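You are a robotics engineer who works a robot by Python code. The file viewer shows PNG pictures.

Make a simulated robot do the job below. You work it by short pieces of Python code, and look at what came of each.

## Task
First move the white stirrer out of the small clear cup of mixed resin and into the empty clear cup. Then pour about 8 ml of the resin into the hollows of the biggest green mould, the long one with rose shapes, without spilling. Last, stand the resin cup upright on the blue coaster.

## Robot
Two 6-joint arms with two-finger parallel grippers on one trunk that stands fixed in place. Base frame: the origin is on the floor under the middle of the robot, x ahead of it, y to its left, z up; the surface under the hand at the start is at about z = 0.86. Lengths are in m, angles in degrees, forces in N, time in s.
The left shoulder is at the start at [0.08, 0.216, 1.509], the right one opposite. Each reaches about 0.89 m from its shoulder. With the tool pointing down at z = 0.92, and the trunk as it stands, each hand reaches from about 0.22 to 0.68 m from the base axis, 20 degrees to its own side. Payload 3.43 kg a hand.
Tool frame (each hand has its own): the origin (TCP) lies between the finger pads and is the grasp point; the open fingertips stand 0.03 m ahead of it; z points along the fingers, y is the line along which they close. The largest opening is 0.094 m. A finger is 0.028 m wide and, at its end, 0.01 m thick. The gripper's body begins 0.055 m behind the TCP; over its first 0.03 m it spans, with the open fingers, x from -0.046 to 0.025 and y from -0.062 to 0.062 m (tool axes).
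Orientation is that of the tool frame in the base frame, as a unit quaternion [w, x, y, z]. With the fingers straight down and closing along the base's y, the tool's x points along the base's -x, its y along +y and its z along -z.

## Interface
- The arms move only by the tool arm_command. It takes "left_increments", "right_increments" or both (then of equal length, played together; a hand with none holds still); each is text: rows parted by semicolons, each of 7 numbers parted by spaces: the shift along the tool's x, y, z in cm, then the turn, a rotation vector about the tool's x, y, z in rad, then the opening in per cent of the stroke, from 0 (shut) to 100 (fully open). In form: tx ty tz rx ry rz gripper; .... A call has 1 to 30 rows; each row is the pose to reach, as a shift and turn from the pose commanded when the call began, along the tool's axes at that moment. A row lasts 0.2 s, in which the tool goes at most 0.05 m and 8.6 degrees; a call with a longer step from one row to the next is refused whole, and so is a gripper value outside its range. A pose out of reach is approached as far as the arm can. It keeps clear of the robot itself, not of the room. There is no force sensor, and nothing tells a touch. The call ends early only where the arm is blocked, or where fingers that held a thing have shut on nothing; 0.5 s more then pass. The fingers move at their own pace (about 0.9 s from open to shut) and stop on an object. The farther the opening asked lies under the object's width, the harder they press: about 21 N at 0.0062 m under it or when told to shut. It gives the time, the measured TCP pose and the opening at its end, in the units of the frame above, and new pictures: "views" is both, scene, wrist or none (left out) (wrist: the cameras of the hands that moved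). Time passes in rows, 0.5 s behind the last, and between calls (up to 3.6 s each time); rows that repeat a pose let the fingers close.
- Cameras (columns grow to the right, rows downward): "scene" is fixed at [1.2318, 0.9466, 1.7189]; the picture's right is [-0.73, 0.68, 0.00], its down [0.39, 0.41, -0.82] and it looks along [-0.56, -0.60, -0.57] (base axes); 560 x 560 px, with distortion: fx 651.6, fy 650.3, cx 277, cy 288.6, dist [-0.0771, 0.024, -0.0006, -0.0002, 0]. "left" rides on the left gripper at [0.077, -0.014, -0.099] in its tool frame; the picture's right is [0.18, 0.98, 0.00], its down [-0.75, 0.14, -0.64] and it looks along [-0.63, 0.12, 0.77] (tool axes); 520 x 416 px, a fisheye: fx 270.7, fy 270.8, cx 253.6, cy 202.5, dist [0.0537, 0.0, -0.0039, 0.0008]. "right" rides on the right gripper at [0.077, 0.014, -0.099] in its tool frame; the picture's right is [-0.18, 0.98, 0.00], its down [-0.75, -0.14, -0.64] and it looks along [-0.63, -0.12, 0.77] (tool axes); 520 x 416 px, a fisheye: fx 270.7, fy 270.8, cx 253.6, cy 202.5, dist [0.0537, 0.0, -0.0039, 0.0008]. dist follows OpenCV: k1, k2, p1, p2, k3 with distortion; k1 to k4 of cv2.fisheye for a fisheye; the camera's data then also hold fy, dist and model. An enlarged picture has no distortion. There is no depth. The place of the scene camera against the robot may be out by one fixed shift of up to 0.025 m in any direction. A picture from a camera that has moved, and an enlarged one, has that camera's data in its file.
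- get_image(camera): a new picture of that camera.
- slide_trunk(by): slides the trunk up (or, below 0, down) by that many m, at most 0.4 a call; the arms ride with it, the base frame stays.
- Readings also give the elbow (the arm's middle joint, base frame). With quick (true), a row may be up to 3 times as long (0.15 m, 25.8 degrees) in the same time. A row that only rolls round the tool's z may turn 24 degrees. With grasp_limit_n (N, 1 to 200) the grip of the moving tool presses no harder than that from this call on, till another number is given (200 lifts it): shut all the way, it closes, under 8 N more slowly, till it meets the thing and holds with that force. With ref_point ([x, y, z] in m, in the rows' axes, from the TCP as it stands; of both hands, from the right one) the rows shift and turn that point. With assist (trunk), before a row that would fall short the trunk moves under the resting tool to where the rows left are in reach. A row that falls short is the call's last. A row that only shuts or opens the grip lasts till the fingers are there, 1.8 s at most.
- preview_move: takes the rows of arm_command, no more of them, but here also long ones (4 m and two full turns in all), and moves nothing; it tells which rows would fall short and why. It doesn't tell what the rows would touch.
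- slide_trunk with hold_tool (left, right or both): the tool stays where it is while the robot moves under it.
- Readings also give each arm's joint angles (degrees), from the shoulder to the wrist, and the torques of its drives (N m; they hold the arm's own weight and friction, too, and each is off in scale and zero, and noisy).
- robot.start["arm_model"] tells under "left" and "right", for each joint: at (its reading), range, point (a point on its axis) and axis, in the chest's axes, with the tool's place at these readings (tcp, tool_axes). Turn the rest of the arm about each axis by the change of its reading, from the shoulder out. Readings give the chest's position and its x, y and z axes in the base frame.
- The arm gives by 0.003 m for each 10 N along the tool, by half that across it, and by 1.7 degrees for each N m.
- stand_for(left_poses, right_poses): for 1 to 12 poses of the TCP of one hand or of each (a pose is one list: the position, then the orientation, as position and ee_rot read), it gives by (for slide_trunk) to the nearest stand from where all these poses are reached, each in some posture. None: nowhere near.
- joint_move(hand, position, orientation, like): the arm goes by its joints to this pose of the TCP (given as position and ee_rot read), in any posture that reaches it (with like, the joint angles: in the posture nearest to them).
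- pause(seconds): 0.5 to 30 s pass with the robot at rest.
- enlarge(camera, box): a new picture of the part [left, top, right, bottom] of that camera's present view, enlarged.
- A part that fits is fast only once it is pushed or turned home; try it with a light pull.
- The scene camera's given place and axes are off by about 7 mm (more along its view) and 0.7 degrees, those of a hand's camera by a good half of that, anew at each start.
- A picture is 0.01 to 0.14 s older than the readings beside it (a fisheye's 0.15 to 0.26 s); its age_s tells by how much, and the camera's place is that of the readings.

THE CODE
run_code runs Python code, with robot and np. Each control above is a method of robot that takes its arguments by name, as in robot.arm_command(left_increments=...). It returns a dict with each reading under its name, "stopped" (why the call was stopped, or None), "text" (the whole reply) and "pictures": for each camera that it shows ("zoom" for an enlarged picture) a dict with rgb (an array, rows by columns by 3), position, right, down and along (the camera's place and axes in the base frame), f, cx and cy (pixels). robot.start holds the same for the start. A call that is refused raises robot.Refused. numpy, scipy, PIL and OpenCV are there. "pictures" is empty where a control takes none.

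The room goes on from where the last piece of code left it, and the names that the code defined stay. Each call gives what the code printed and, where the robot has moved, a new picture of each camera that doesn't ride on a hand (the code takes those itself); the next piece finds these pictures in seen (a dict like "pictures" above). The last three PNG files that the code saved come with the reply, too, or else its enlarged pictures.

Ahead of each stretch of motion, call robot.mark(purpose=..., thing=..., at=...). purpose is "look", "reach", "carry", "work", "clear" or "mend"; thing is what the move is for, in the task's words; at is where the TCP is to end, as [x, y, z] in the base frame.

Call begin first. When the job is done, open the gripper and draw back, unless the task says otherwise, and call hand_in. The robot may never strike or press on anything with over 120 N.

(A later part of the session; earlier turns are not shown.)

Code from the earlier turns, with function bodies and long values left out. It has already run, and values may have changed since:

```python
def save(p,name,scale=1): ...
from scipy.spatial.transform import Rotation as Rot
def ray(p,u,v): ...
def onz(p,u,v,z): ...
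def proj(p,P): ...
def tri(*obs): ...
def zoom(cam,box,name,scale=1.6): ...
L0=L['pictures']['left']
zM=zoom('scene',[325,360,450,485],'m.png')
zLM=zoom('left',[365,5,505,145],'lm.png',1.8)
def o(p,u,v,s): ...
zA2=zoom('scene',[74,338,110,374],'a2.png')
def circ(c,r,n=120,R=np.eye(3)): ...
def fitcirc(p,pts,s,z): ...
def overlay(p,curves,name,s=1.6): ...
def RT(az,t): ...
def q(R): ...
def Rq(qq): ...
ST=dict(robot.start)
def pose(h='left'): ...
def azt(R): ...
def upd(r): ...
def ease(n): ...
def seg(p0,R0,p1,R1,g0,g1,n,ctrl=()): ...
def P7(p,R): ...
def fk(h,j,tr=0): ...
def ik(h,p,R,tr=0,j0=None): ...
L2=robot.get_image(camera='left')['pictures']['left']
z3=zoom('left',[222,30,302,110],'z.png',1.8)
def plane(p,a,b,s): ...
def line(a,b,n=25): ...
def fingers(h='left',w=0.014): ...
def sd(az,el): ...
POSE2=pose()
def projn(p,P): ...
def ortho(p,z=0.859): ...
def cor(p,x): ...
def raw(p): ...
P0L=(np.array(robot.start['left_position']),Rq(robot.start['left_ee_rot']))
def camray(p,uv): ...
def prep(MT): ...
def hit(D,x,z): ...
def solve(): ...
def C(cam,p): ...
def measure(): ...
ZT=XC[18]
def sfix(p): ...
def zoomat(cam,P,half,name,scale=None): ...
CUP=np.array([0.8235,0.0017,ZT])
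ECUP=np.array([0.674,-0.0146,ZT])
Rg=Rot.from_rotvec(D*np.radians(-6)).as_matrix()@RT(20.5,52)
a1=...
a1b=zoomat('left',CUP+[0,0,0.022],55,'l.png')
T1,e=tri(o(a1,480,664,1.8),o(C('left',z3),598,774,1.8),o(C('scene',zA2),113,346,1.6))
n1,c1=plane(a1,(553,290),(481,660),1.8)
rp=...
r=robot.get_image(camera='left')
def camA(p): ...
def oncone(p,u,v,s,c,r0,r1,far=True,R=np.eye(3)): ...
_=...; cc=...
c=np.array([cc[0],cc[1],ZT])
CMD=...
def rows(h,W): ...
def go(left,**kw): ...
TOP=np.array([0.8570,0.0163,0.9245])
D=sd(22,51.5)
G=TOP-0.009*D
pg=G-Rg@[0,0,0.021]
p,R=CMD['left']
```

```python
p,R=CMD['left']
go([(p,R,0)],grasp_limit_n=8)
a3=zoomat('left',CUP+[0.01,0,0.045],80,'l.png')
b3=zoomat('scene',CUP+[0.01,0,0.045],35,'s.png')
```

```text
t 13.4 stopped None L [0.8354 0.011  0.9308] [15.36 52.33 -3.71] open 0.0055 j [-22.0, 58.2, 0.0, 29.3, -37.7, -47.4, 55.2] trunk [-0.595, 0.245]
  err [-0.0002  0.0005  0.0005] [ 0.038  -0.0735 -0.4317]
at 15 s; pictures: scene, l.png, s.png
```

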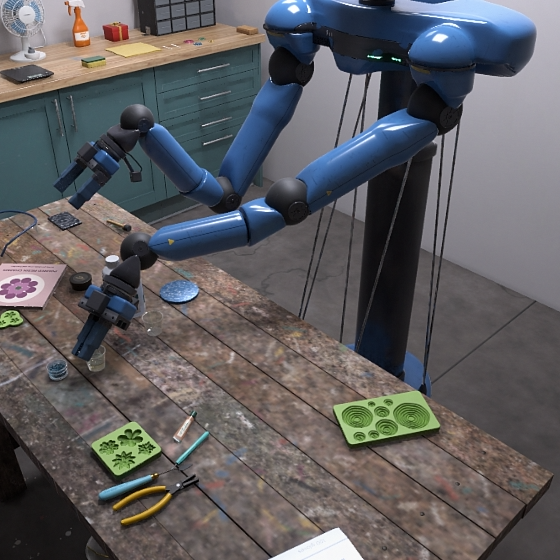

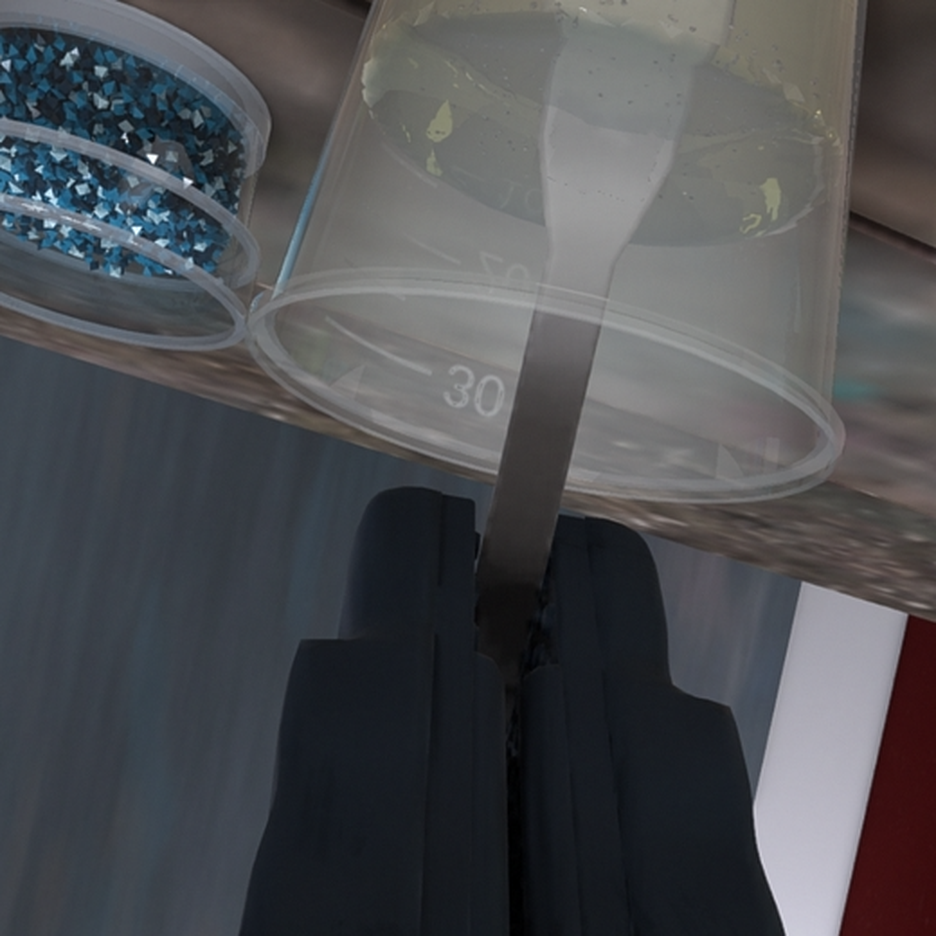

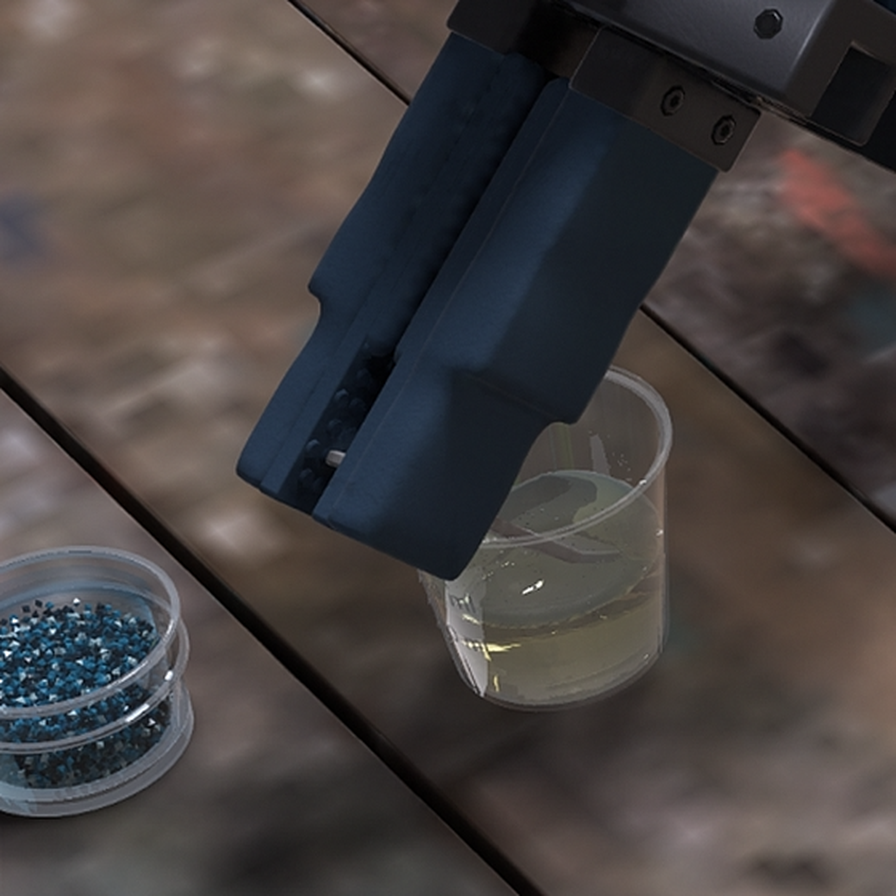

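```python
p,R=CMD['left']; PG,RG=p.copy(),R.copy()
Rz=lambda a:Rot.from_euler('z',a,degrees=True).as_matrix()
YAW=-33
pd=ECUP+Rz(YAW)@(PG-CUP);Rd=Rz(YAW)@RG
robot.mark(purpose='carry',thing='white stirrer',at=[float(v) for v in pd])
W=seg(p,R,p+[0.007,0.003,0.056],R,0,0,8);W+=[W[-1]]*5
go(W)
a4=zoomat('left',CUP+[0.01,0,0.065],140,'l.png')
b4=zoomat('scene',CUP+[0.01,0,0.055],40,'s.png')
print(pd,ik('left',pd,Rd,-0.243,ST['left_joint angles']),pd+Rd@[0.077,-0.014,-0.099])
```

```text
t 17.5 stopped None L [0.8431 0.0148 0.9858] [15.51 52.33 -3.66] open 0.0055 j [-21.4, 58.8, 0.0, 38.3, -32.9, -54.8, 47.5] trunk [-0.595, 0.245]
  err [ 0.0005  0.0013 -0.0005] [ 0.0893 -0.0613 -0.2796]
[ 0.6889 -0.0138  0.9303] (array([-20.9,  25. ,  -0. ,  90.5,  -0.7, -63.2,   5.5]), 0.0, array([0.254 , 0.1499, 0.9525])) [0.565  0.0099 0.9311]
at 19 s; pictures: scene, l.png, s.png
```

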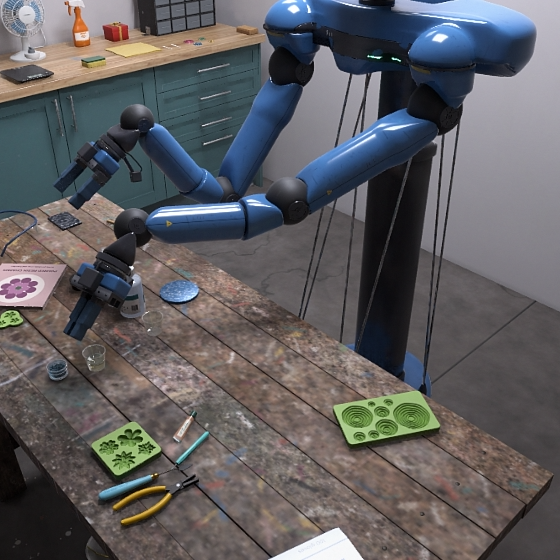

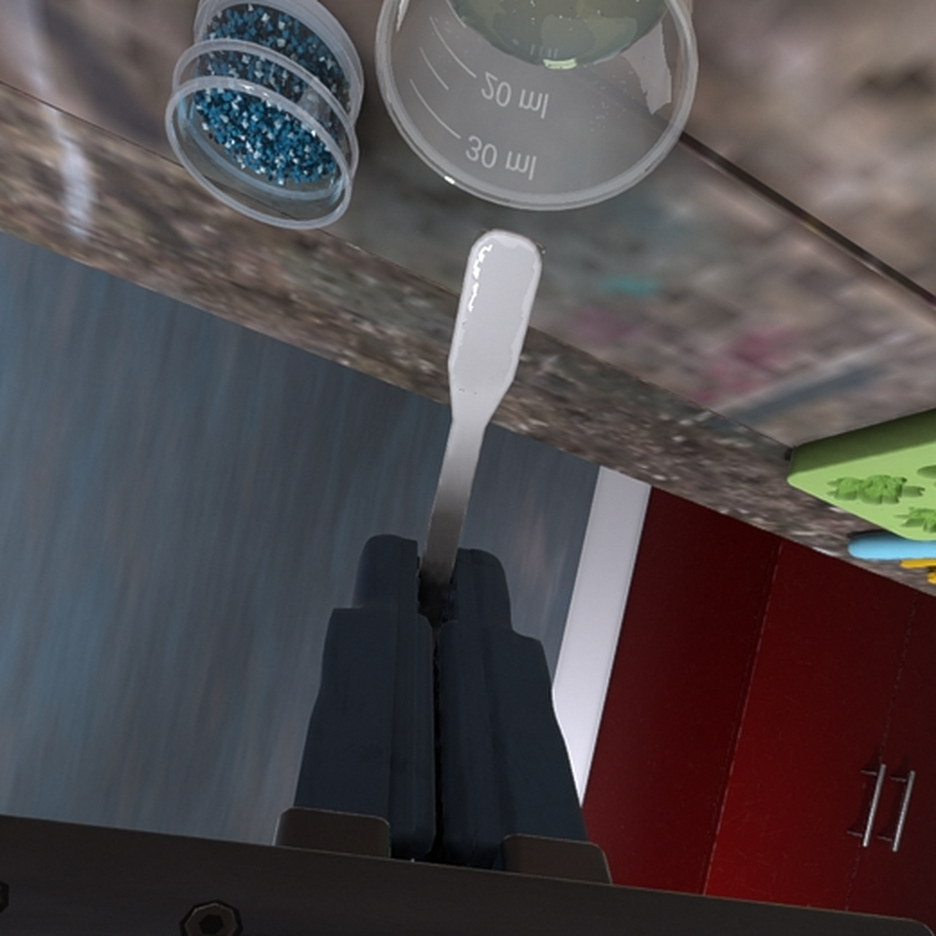

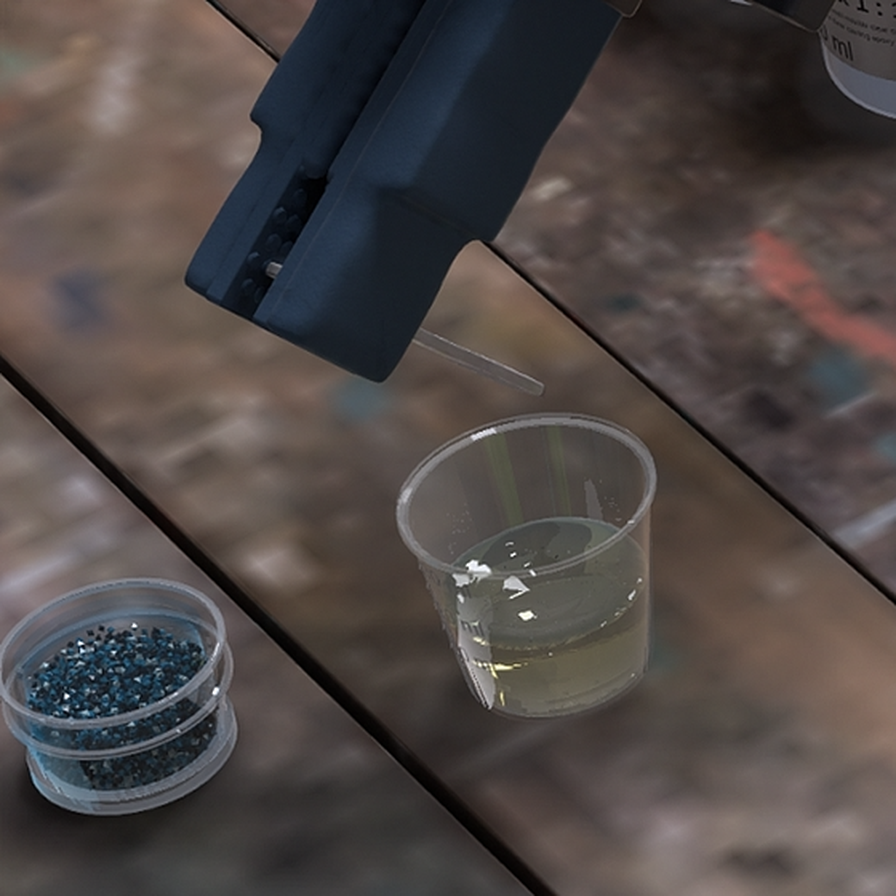

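```python
tip,e=tri(o(a4,507,231,1.8),o(b4,541,390,1.6));p,R=pose();TIPT=R.T@(tip-p);print(tip,e,TIPT, 'at grasp',PG+RG@TIPT-CUP)
p,R=CMD['left']
fw=Rz(YAW)@np.array([np.cos(np.radians(21)),np.sin(np.radians(21)),0])
above=pd+fw*0.008+[0,0,0.05]
W=seg(p,R,above,Rd,0,0,10,ctrl=[(p+above)/2+[0,0.01,0.02]])
go(W)
a5=zoomat('left',ECUP+[0,0,0.045],90,'l.png');overlay(a5,[(circ(ECUP+[0,0,.04],.0228),'cyan')],'l.png',1.8)
b5=zoomat('scene',ECUP+[0.01,0,0.045],40,'s.png')
```

```text
[0.817  0.002  0.9203] [0.0008442629865412453, 0.0008442629865411066] [ 0.0694 -0.0011  0.0176] at grasp [-0.014  -0.0042  0.0052]
t 25.7 stopped None L [ 0.6961 -0.0152  0.9789] [-17.16  52.19  -3.68] open 0.0055 j [-20.8, 29.0, 0.0, 93.5, -0.6, -70.3, 5.3] trunk [-0.595, 0.245]
  err [-0.0007  0.0003 -0.0014] [0.0682 0.038  0.0435]
at 28 s; pictures: scene, l.png, s.png
```

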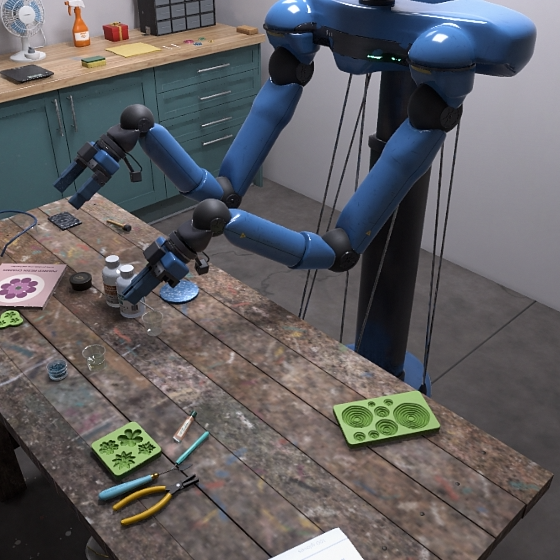

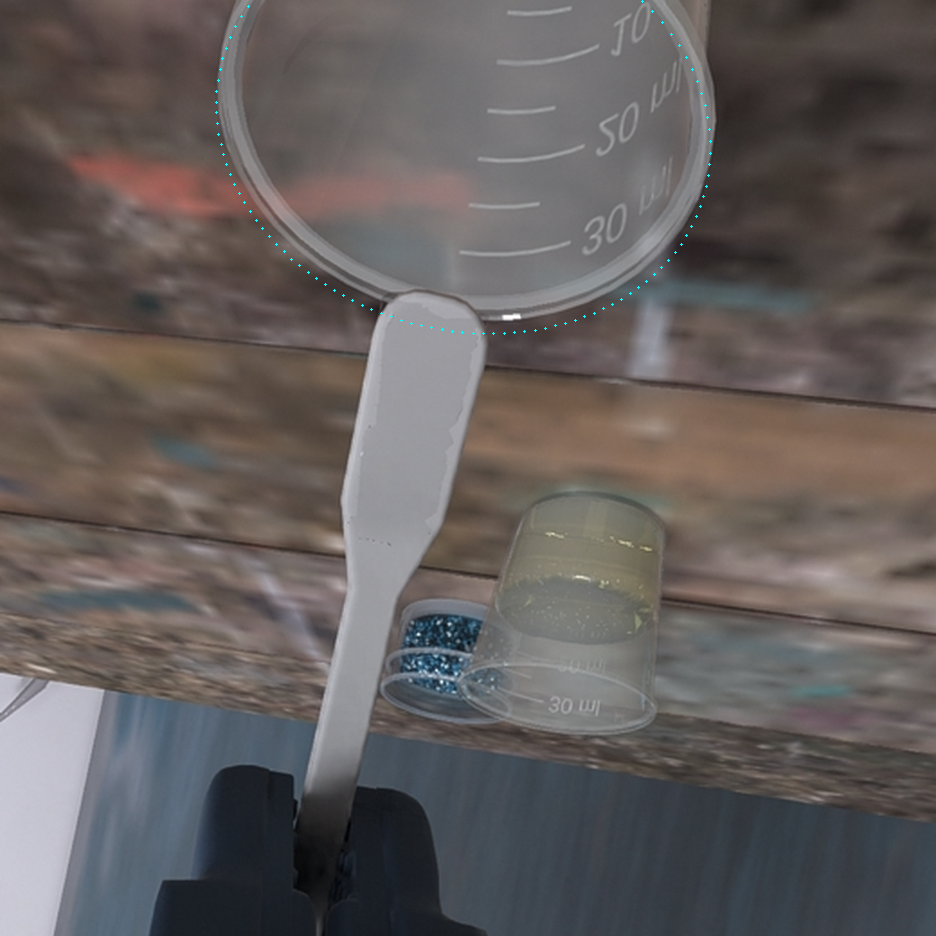

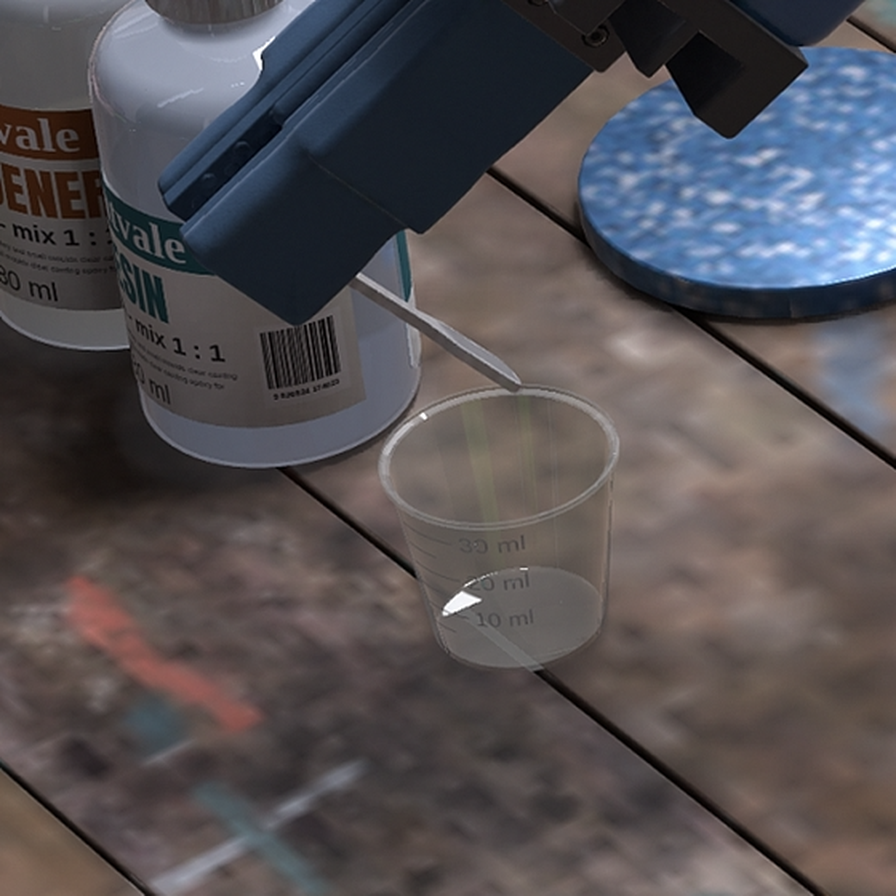

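```python
tip,e=tri(o(a5,436,292,1.8),o(b5,520,386,1.6));print('tip',tip-ECUP,e)
n1,c1=plane(a5,(434,310),(329,800),1.8);n2,c2=plane(b5,(518,385),(354,281),1.6)
d=np.cross(n1,n2);d/=np.linalg.norm(d);d*=np.sign(d[2]);print(np.degrees(np.arctan2(d[1],d[0])),np.degrees(np.arcsin(d[2])))
print(fitcirc(a5,[(236,2),(219,90),(245,200),(310,266),(380,302),(510,322),(610,292),(690,208),(715,120),(685,8)],1.8,ZT+.04))
p,R=CMD['left'];TIPT=R.T@(tip-p);DT=R.T@d;print(TIPT,DT)
Rd2=Rot.from_rotvec(np.cross(fw,[0,0,1])*np.radians(5)).as_matrix()@Rd
d2=Rd2@DT;h=np.array([d2[0],d2[1],0]);h/=np.linalg.norm(h)
tg=ECUP-0.0105*h+[0,0,0.004];pd2=tg-Rd2@TIPT
print(azt(Rd2),pd2,'r at rim',-0.0105+0.036*(d2@h)/d2[2])
for s in(-1,1):print('corner',pd2+Rd2@[0.014,s*0.02,0.03]-ECUP)
```

```text
tip [-0.0053  0.0018  0.0548] [0.00016572496507974083, 0.00016572496507984014]
-11.490426186192348 50.50422253875022
(array([ 0.6721, -0.0146,  0.0227]), np.float64(0.0007290311748626155))
[ 0.0692 -0.0015  0.0187] [-0.9996  0.013   0.0253]
(np.float64(-17.50767942456764), np.float64(57.21560340819552), np.float64(-3.2624489018776712)) [ 0.6861 -0.014   0.9317] r at rim 0.014238413563414461
corner [ 0.0224 -0.0252  0.0452]
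corner [0.0344 0.0129 0.0429]
at 28 s; pictures: none, as the robot has not moved
```

```python
pd2=pd2+[0,0,-0.0005]
robot.mark(purpose='carry',thing='white stirrer',at=[float(v) for v in pd2])
W=seg(p,R,pd2,Rd2,0,0,8)
go(W)
a6=zoomat('left',ECUP+[0,0,0.035],90,'l.png')
b6=zoomat('scene',ECUP+[0.01,0,0.035],35,'s.png')
```

```text
t 30.3 stopped None L [ 0.6869 -0.0142  0.9306] [-17.46  56.94  -3.26] open 0.0055 j [-21.2, 22.3, 0.0, 92.4, -1.7, -57.7, 5.7] trunk [-0.595, 0.245]
  err [ 0.0008 -0.0002 -0.0006] [0.0851 0.2614 0.0367]
at 32 s; pictures: scene, l.png, s.png
```

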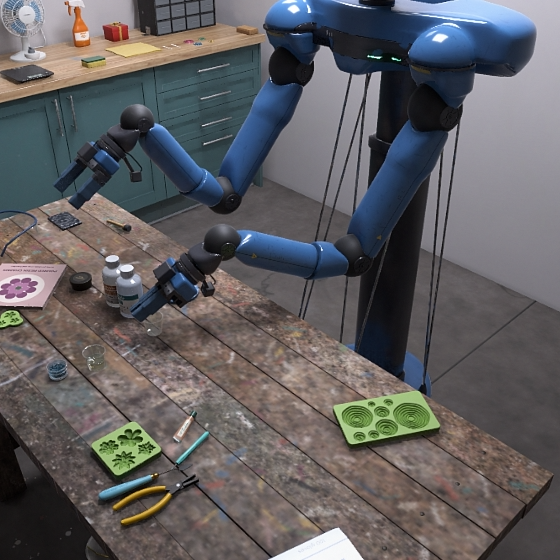

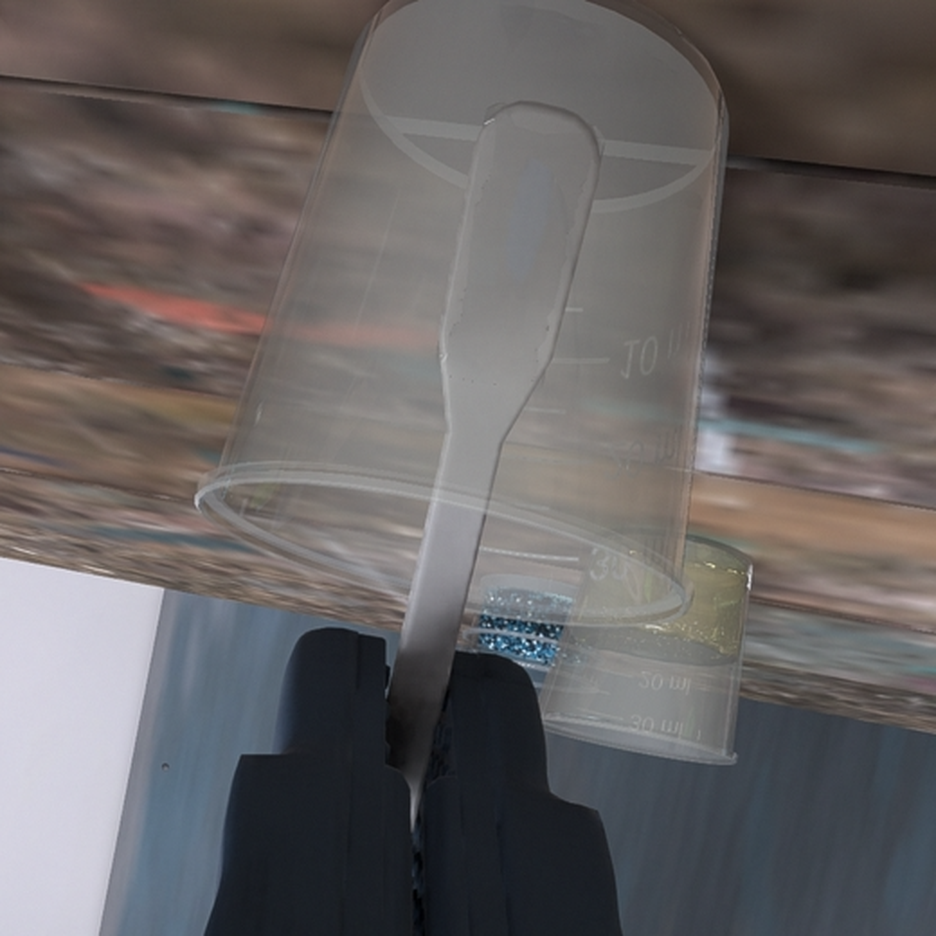

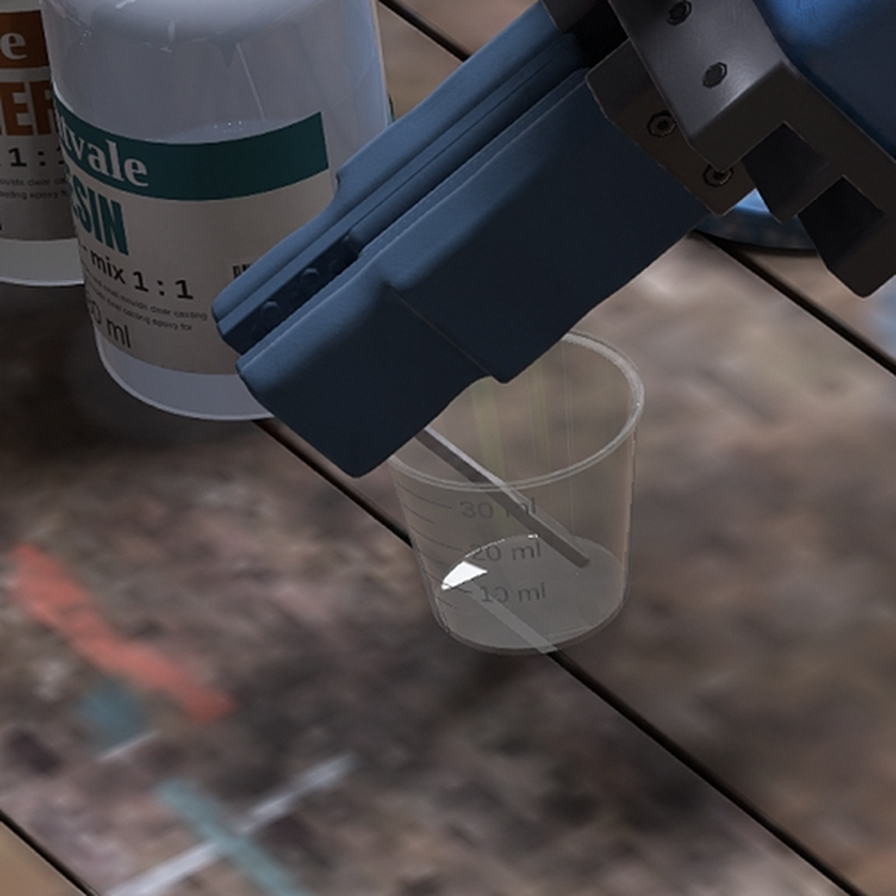

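```python
p,R=CMD['left']
Rc=RT(-28,52); pc=CUP+[-0.001,0,0.032]-Rc@[0,0,0.014]
up=p+[-0.008,0.002,0.045]
robot.mark(purpose='clear',thing='white stirrer',at=[float(v) for v in up])
go([(p,R,24),(p,R,24)])
b7=zoomat('scene',ECUP+[0.01,0,0.035],35,'s0.png')
prec=pc+[-0.008,0.004,0.05]
W=seg(p,R,prec,Rc,24,72,13,ctrl=[p+[-0.015,0.004,0.07],prec+[-0.07,0.02,0.06]])
robot.mark(purpose='reach',thing='resin cup',at=[float(v) for v in pc])
go(W)
a8=zoomat('left',CUP+[0,0,0.03],80,'l.png');overlay(a8,[(circ(CUP+[0,0,.04],.0228),'cyan')],'l.png',1.8)
b8=zoomat('scene',(ECUP+CUP)/2+[0.0,0,0.035],60,'s.png')
```

```text
t 33.6 stopped None L [ 0.6862 -0.0149  0.9318] [-17.46  56.94  -3.26] open 0.0227 j [-21.1, 22.2, 0.0, 92.5, -1.6, -57.7, 5.6] trunk [-0.595, 0.245]
  err [ 0.0001 -0.0009  0.0006] [0.0851 0.2614 0.0367]
t 37.3 stopped None L [0.8054 0.0114 0.9502] [-28.12  51.89  -0.1 ] open 0.0675 j [-12.4, 44.5, 0.0, 60.2, 15.0, -54.9, -18.6] trunk [-0.595, 0.245]
  err [ 0.0006  0.0005 -0.0001] [-0.0349  0.1471 -0.1212]
at 40 s; pictures: scene, s0.png, l.png, s.png
```

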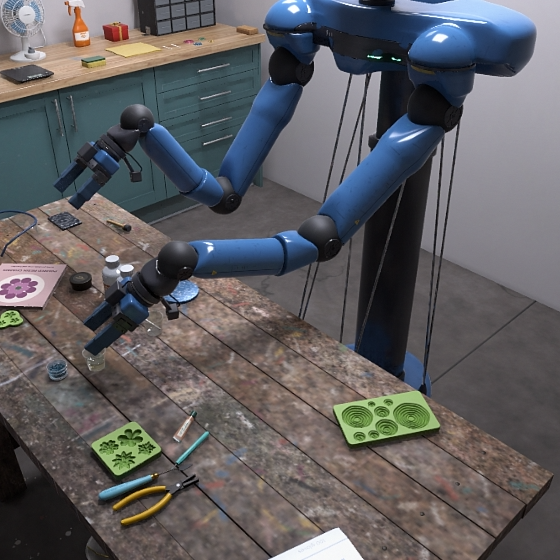

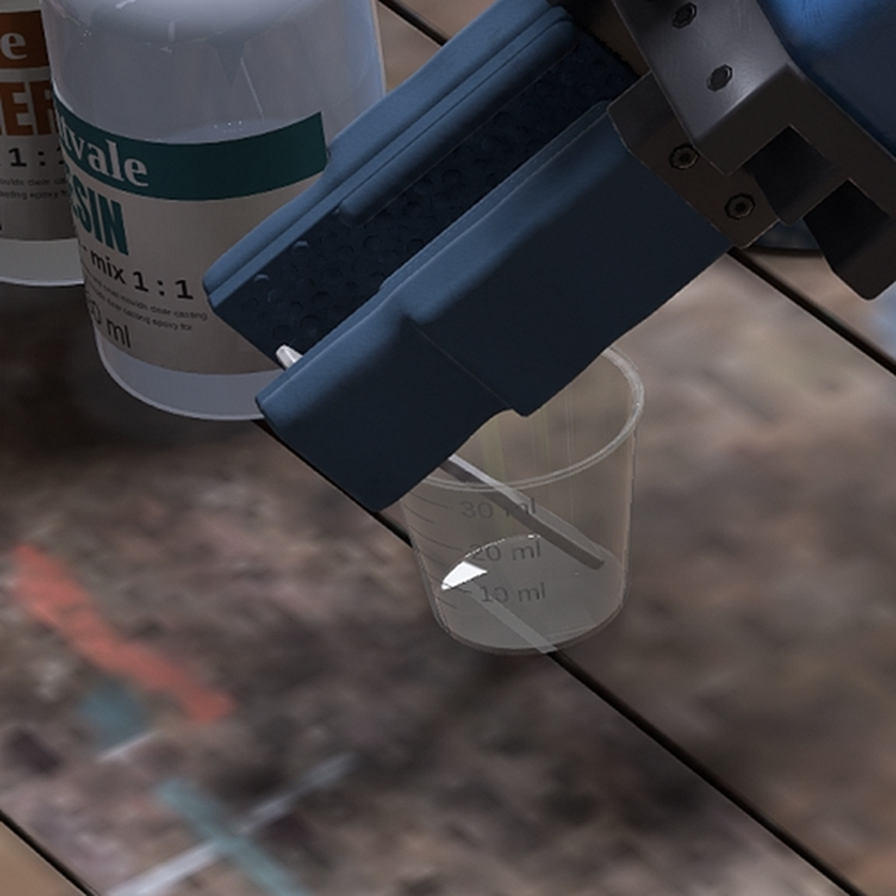

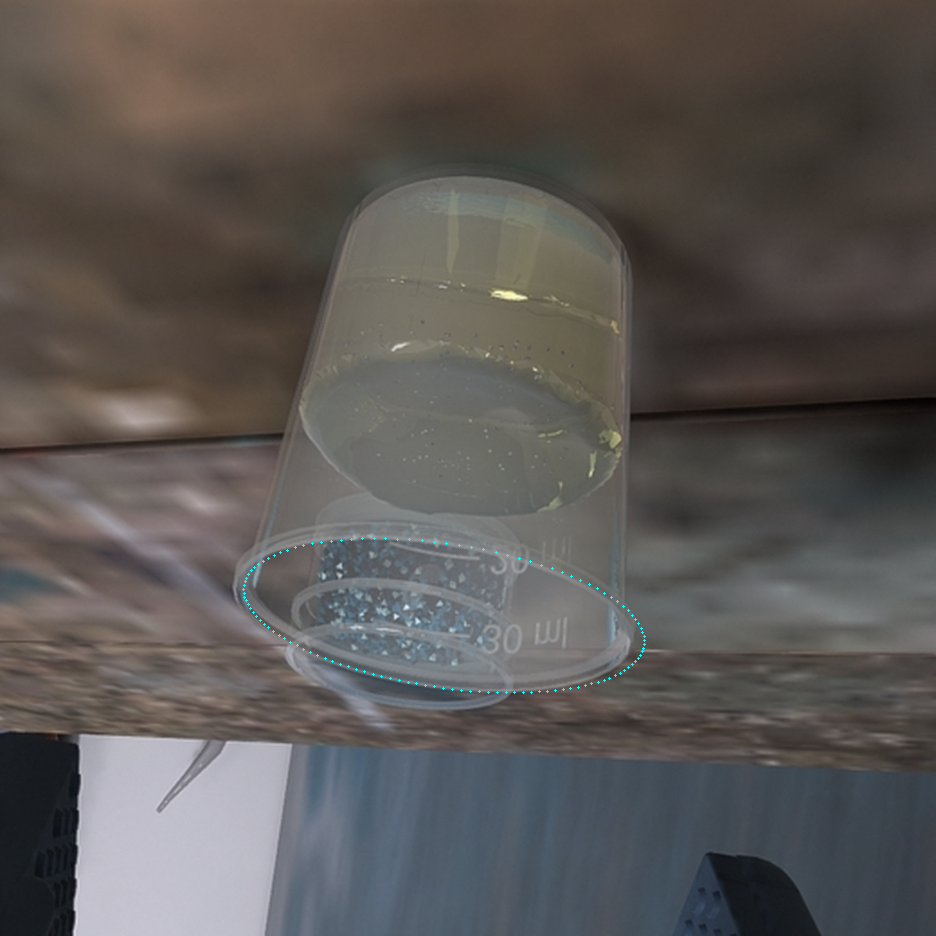

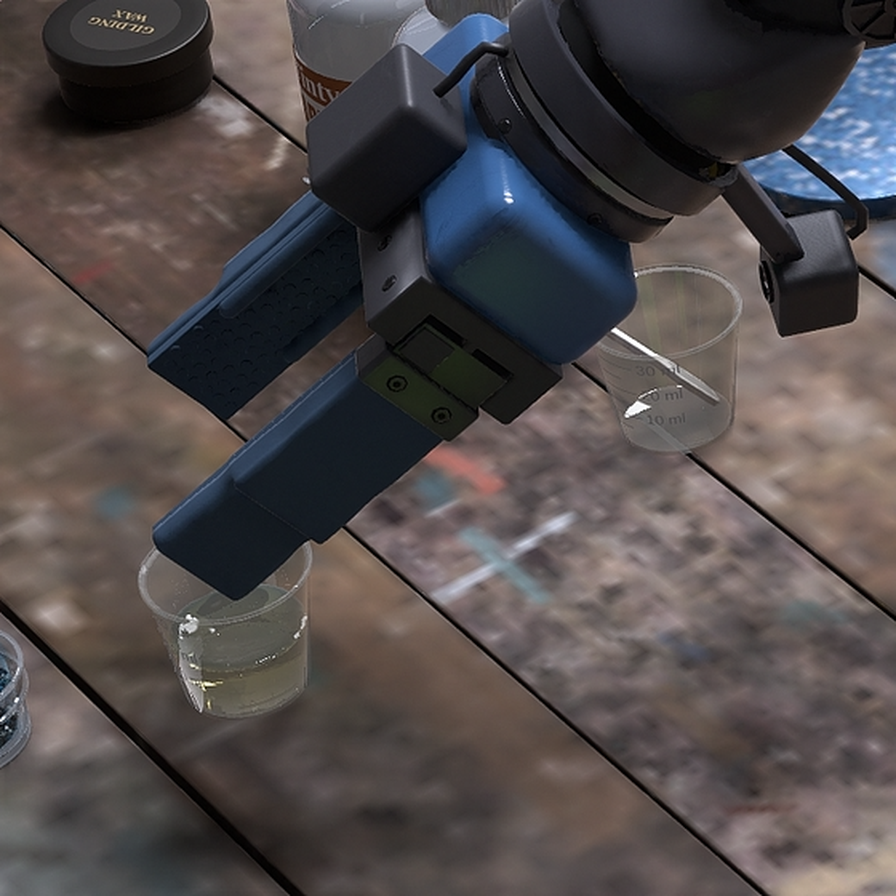

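```python
rp=[(234,582),(262,543),(330,523),(400,520),(500,538),(590,580),(635,630),(610,672),(510,692),(380,672),(270,626)]
for dz in (0.039,0.04):print(fitcirc(a8,rp,1.8,ZT+dz))
print(fitcirc(b4,[(396,515),(425,465),(490,425),(560,413),(630,432),(659,475),(630,530),(560,566),(490,577),(420,558)],1.6,ZT+.04))
CUP2=np.array([0.8222,0.0010,ZT])
Rc=RT(-32,52); pc=CUP2+[0,0,0.032]-Rc@[0,0,0.014]
p,R=CMD['left']
robot.mark(purpose='reach',thing='resin cup',at=[float(v) for v in pc])
go(seg(p,R,pc,Rc,72,66,7))
a9=zoomat('left',CUP+[0,0,0.025],90,'l.png')
b9=zoomat('scene',CUP+[0.0,0,0.035],40,'s.png')
```

```text
(array([0.8236, 0.0007, 0.0238]), np.float64(0.001701639933983496))
(array([0.821 , 0.0018, 0.0233]), np.float64(0.0016683248135161421))
(array([0.8226, 0.0026, 0.0226]), np.float64(0.0006345019362318863))
t 41.9 stopped None L [0.813  0.0075 0.9002] [-32.31  52.08  -0.25] open 0.0617 j [-11.6, 46.6, 0.0, 46.9, 22.9, -45.6, -29.3] trunk [-0.595, 0.245]
  err [ 0.0002  0.0007 -0.0001] [-0.2555  0.064  -0.3108]
at 44 s; pictures: scene, l.png, s.png
```

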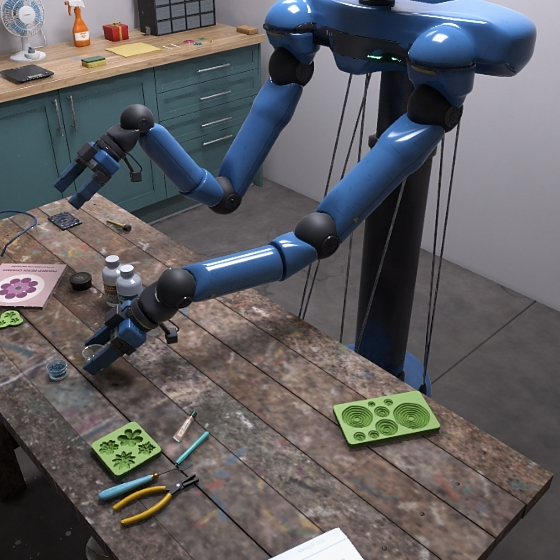

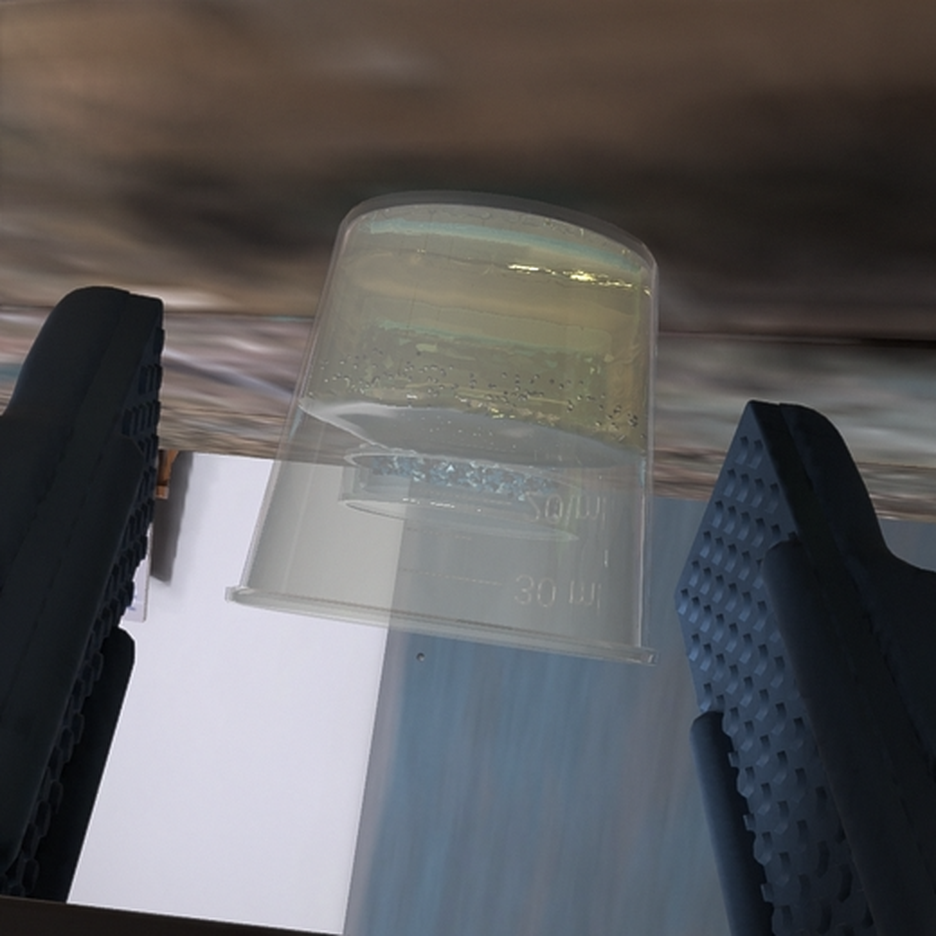

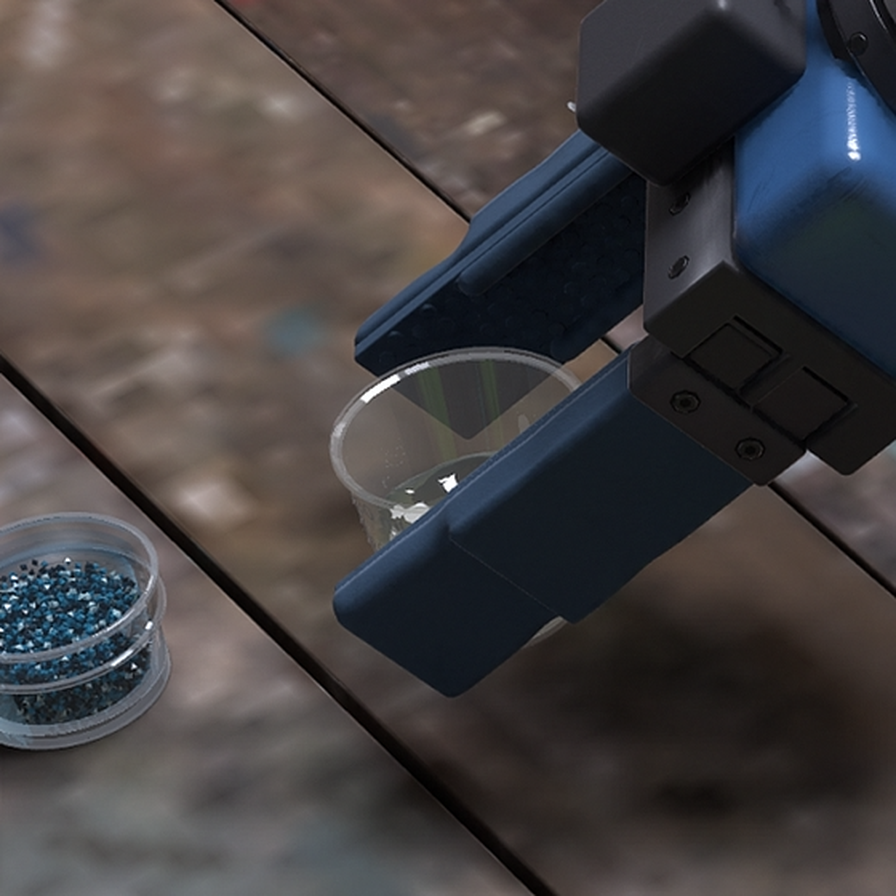

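```python
p,R=CMD['left']
go([(p,R,0)],grasp_limit_n=7)
a10=zoomat('left',CUP+[0,0,0.025],90,'l.png')
b10=zoomat('scene',CUP+[0.0,0,0.035],40,'s.png')
```

```text
t 49.9 stopped None L [0.8131 0.0075 0.9006] [-32.28  52.03  -0.26] open 0.0427 j [-11.6, 46.7, 0.0, 46.8, 22.9, -45.7, -29.3] trunk [-0.595, 0.245]
  err [0.0003 0.0007 0.0003] [-0.2414  0.1122 -0.2822]
at 52 s; pictures: scene, l.png, s.png
```

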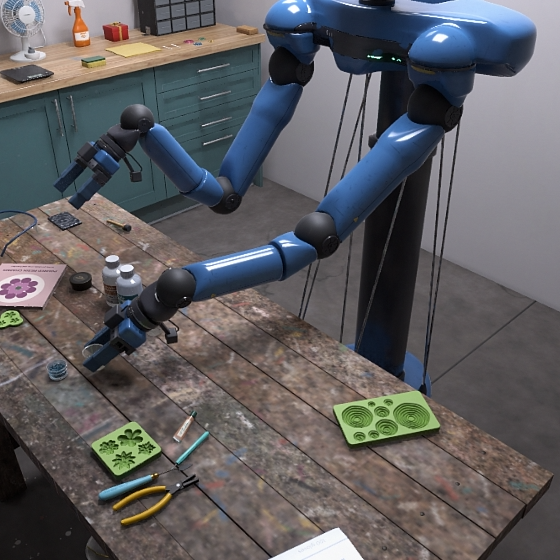

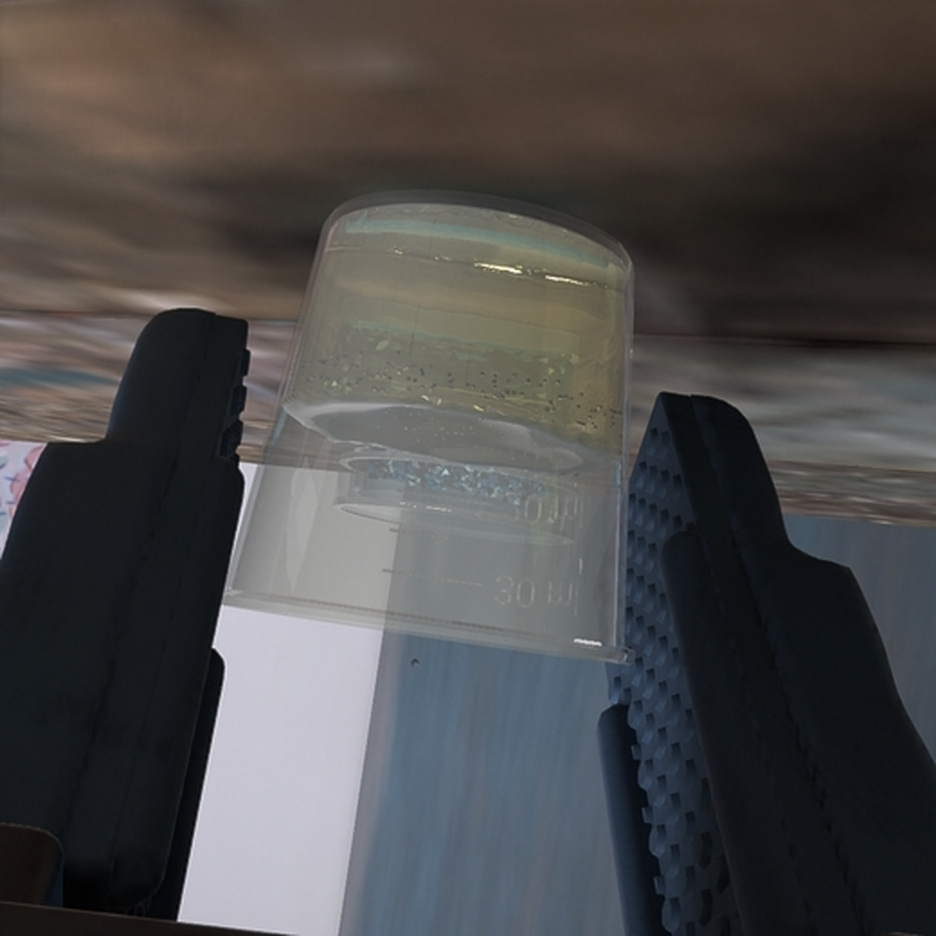

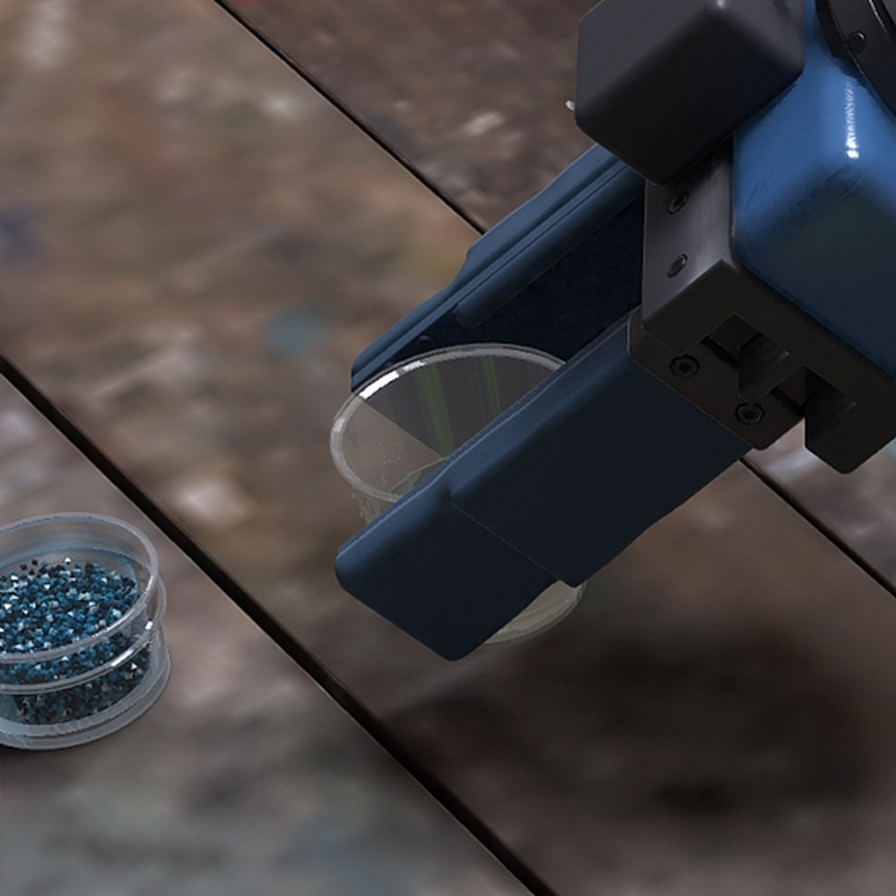

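```python
PC,RC=CMD['left'][0].copy(),CMD['left'][1].copy()
cM=C('scene',zM);cL=C('left',zLM)
bigS=[(484,375),(505,335),(550,310),(600,303),(660,315),(715,355),(747,405),(735,455),(690,484),(630,491),(565,475),(508,428)]
bigL=[(381,560),(402,495),(450,432),(510,395),(575,381),(615,400),(627,440),(605,505),(555,575),(500,610),(440,626),(395,608)]
b2S=[(120,385),(140,345),(190,323),(245,325),(305,350),(343,400),(330,445),(290,474),(240,483),(185,468),(138,432)]
b2L=[(99,730),(118,680),(160,640),(210,623),(250,633),(266,670),(250,720),(205,765),(150,782),(112,768)]
for z in (0.870,0.872,0.874): print(z,fitcirc(cM,bigS,1.6,z),fitcirc(cL,bigL,1.8,z),fitcirc(cM,b2S,1.6,z)[0],fitcirc(cL,b2L,1.8,z)[0])
def vol(tilt,r0=0.0151,r1=0.0205,H=0.0388,head=0):
    zs=(np.arange(400)+.5)/400*H;r=r0+(r1-r0)*zs/H;t=np.radians(tilt)
    x0=r1-(H-zs)/np.tan(t)-head/np.sin(t);u=np.clip(x0/r,-1,1);return float((r*r*(np.arccos(u)-u*np.sqrt(1-u*u))).sum()*H/400*1e6)
def volup(h,r0=0.0151,r1=0.0205,H=0.0388): r=r0+(r1-r0)*h/H;return np.pi*h/3*(r0*r0+r0*r+r*r)*1e6
print([round(volup(h-0.0012),1) for h in (0.02,0.0246,0.0293,0.0339)])
for t in range(44,82,2):print(t,[round(vol(t,head=h),1) for h in (0,.001,.002,.003)])
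cM2=zoomat('scene',[0.52,0.486,0.87],52,'m.png',1.8)
```

```text
0.87 (array([0.483 , 0.5174, 0.0328]), np.float64(0.0015244056416022674)) (array([0.484 , 0.5194, 0.0336]), np.float64(0.002043971636619346)) [0.5556 0.4516 0.028 ] [0.5572 0.4541 0.0284]
0.872 (array([0.4847, 0.5185, 0.0327]), np.float64(0.0015207720799975885)) (array([0.4841, 0.5177, 0.0334]), np.float64(0.0020310739645596695)) [0.5572 0.4528 0.028 ] [0.5569 0.4528 0.0282]
0.874 (array([0.4865, 0.5195, 0.0326]), np.float64(0.0015171385180799482)) (array([0.4843, 0.5159, 0.0332]), np.float64(0.0020181762919876806)) [0.5588 0.454  0.0279] [0.5566 0.4514 0.028 ]
[15.9, 20.6, 25.8, 31.2]
44 [17.3, 18.7, 20.1, 21.5]
46 [16.0, 17.5, 18.9, 20.4]
48 [14.7, 16.2, 17.7, 19.1]
50 [13.4, 14.8, 16.3, 17.8]
52 [12.1, 13.5, 15.0, 16.5]
54 [10.8, 12.2, 13.6, 15.1]
56 [9.6, 10.9, 12.3, 13.8]
58 [8.4, 9.7, 11.1, 12.5]
60 [7.4, 8.6, 9.9, 11.3]
62 [6.3, 7.5, 8.8, 10.1]
64 [5.4, 6.5, 7.7, 9.0]
66 [4.5, 5.6, 6.7, 7.9]
68 [3.7, 4.7, 5.8, 6.9]
70 [2.9, 3.8, 4.9, 6.0]
72 [2.2, 3.1, 4.0, 5.1]
74 [1.6, 2.4, 3.3, 4.3]
76 [1.0, 1.7, 2.6, 3.5]
78 [0.6, 1.2, 1.9, 2.8]
80 [0.2, 0.7, 1.4, 2.2]
at 56 s; pictures: m.png
```

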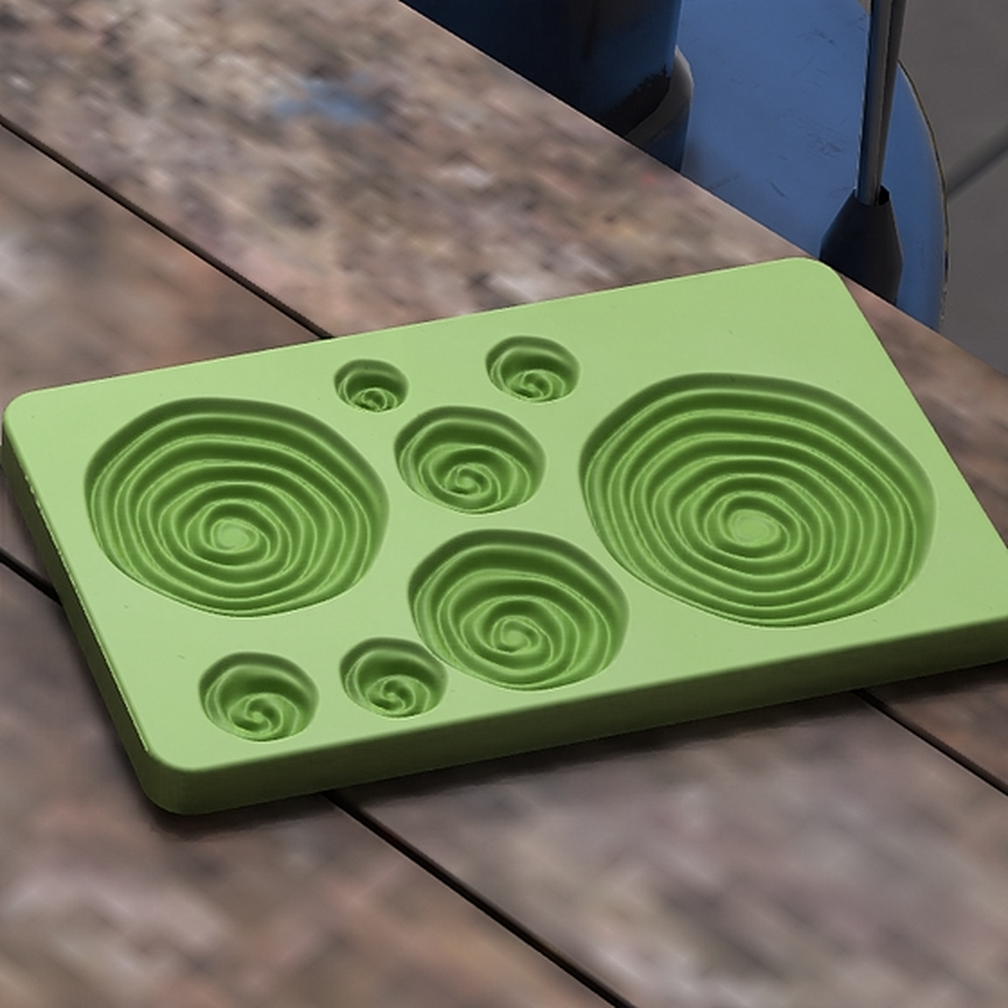

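```python
HOL=np.array([0.4844,0.518,0.872]);AZ=15
fw0=np.array([np.cos(np.radians(-32)),np.sin(np.radians(-32)),0])
BT=RC.T@(CUP2-PC);UT=RC.T@np.array([0,0,1.]);FWT=RC.T@fw0;LIPT=BT+0.04*UT+0.0225*FWT
fwp=np.array([np.cos(np.radians(AZ)),np.sin(np.radians(AZ)),0])
def pourpose(th,extra=0,off=np.zeros(3)):
    R=RT(AZ,52-th);t=np.radians(th)
    lip=HOL-0.002*fwp+off+[0,0,0.008+0.04*np.cos(t)-0.0065*np.sin(t)+extra]
    return lip-R@LIPT,R
p,R=CMD['left'];p1,R1=pourpose(0,0.015)
W=seg(p,R,p1,R1,0,0,28,ctrl=[p+[0,0,0.09],p*0.45+p1*0.55+[0,0,0.07]])
print(max(np.linalg.norm(np.diff([w[0] for w in W],axis=0),axis=1)),p1)
print('cam',[tuple(np.round(w[0]+w[1]@[0.077,-0.014,-0.099],3).tolist()) for w in W[:12:2]])
for tr in (-0.06,-0.08): print(ik('left',*pourpose(70),tr))
pv=robot.preview_move(left_increments=rows('left',W));print(pv['text'])
if 'every row is in reach' in pv['text']:
    robot.mark(purpose='carry',thing='resin cup',at=[float(v) for v in p1])
    r=go(W)
    if not r['stopped']:
        r=upd(robot.slide_trunk(by=0.175,hold_tool='both'));print(pose()[0]-p1)
    a11=zoomat('left',HOL+[-0.02,0,0.03],100,'l.png')
    b11=zoomat('scene',HOL+[-0.01,0,0.02],50,'s.png')
```

```text
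0.04379090431486542 [0.4501 0.5088 0.9356]
cam [(0.699, 0.061, 0.901), (0.697, 0.059, 0.908), (0.692, 0.059, 0.92), (0.681, 0.064, 0.934), (0.661, 0.08, 0.949), (0.63, 0.109, 0.962)]
(array([  34.8,   34.8,   -0. ,   51.4,   -6.2, -103.2,  -20.3]), 0.0, array([0.2748, 0.3517, 1.1721]))
(array([  34.8,   34.1,   -0. ,   56.2,   -6.3, -107.3,  -20.7]), 0.0, array([0.2721, 0.3498, 1.1493]))
every row is in reach
t 66.0 stopped None L [0.4493 0.5083 0.9368] [15.   51.55  0.16] open 0.0429 j [49.5, 2.6, 0.0, 123.9, 26.6, -81.3, -27.5] trunk [-0.595, 0.245]
  err [-0.0008 -0.0005  0.0012] [0.0344 0.4766 0.0049]
t 69.4 stopped None L [0.4513 0.5097 0.9376] [15.   51.55  0.16] open 0.0429 j [49.5, -4.0, 0.0, 98.8, 33.3, -53.7, -44.5] trunk [-0.77, 0.07]
[0.0012 0.0009 0.002 ]
at 71 s; pictures: scene, l.png, s.png
```

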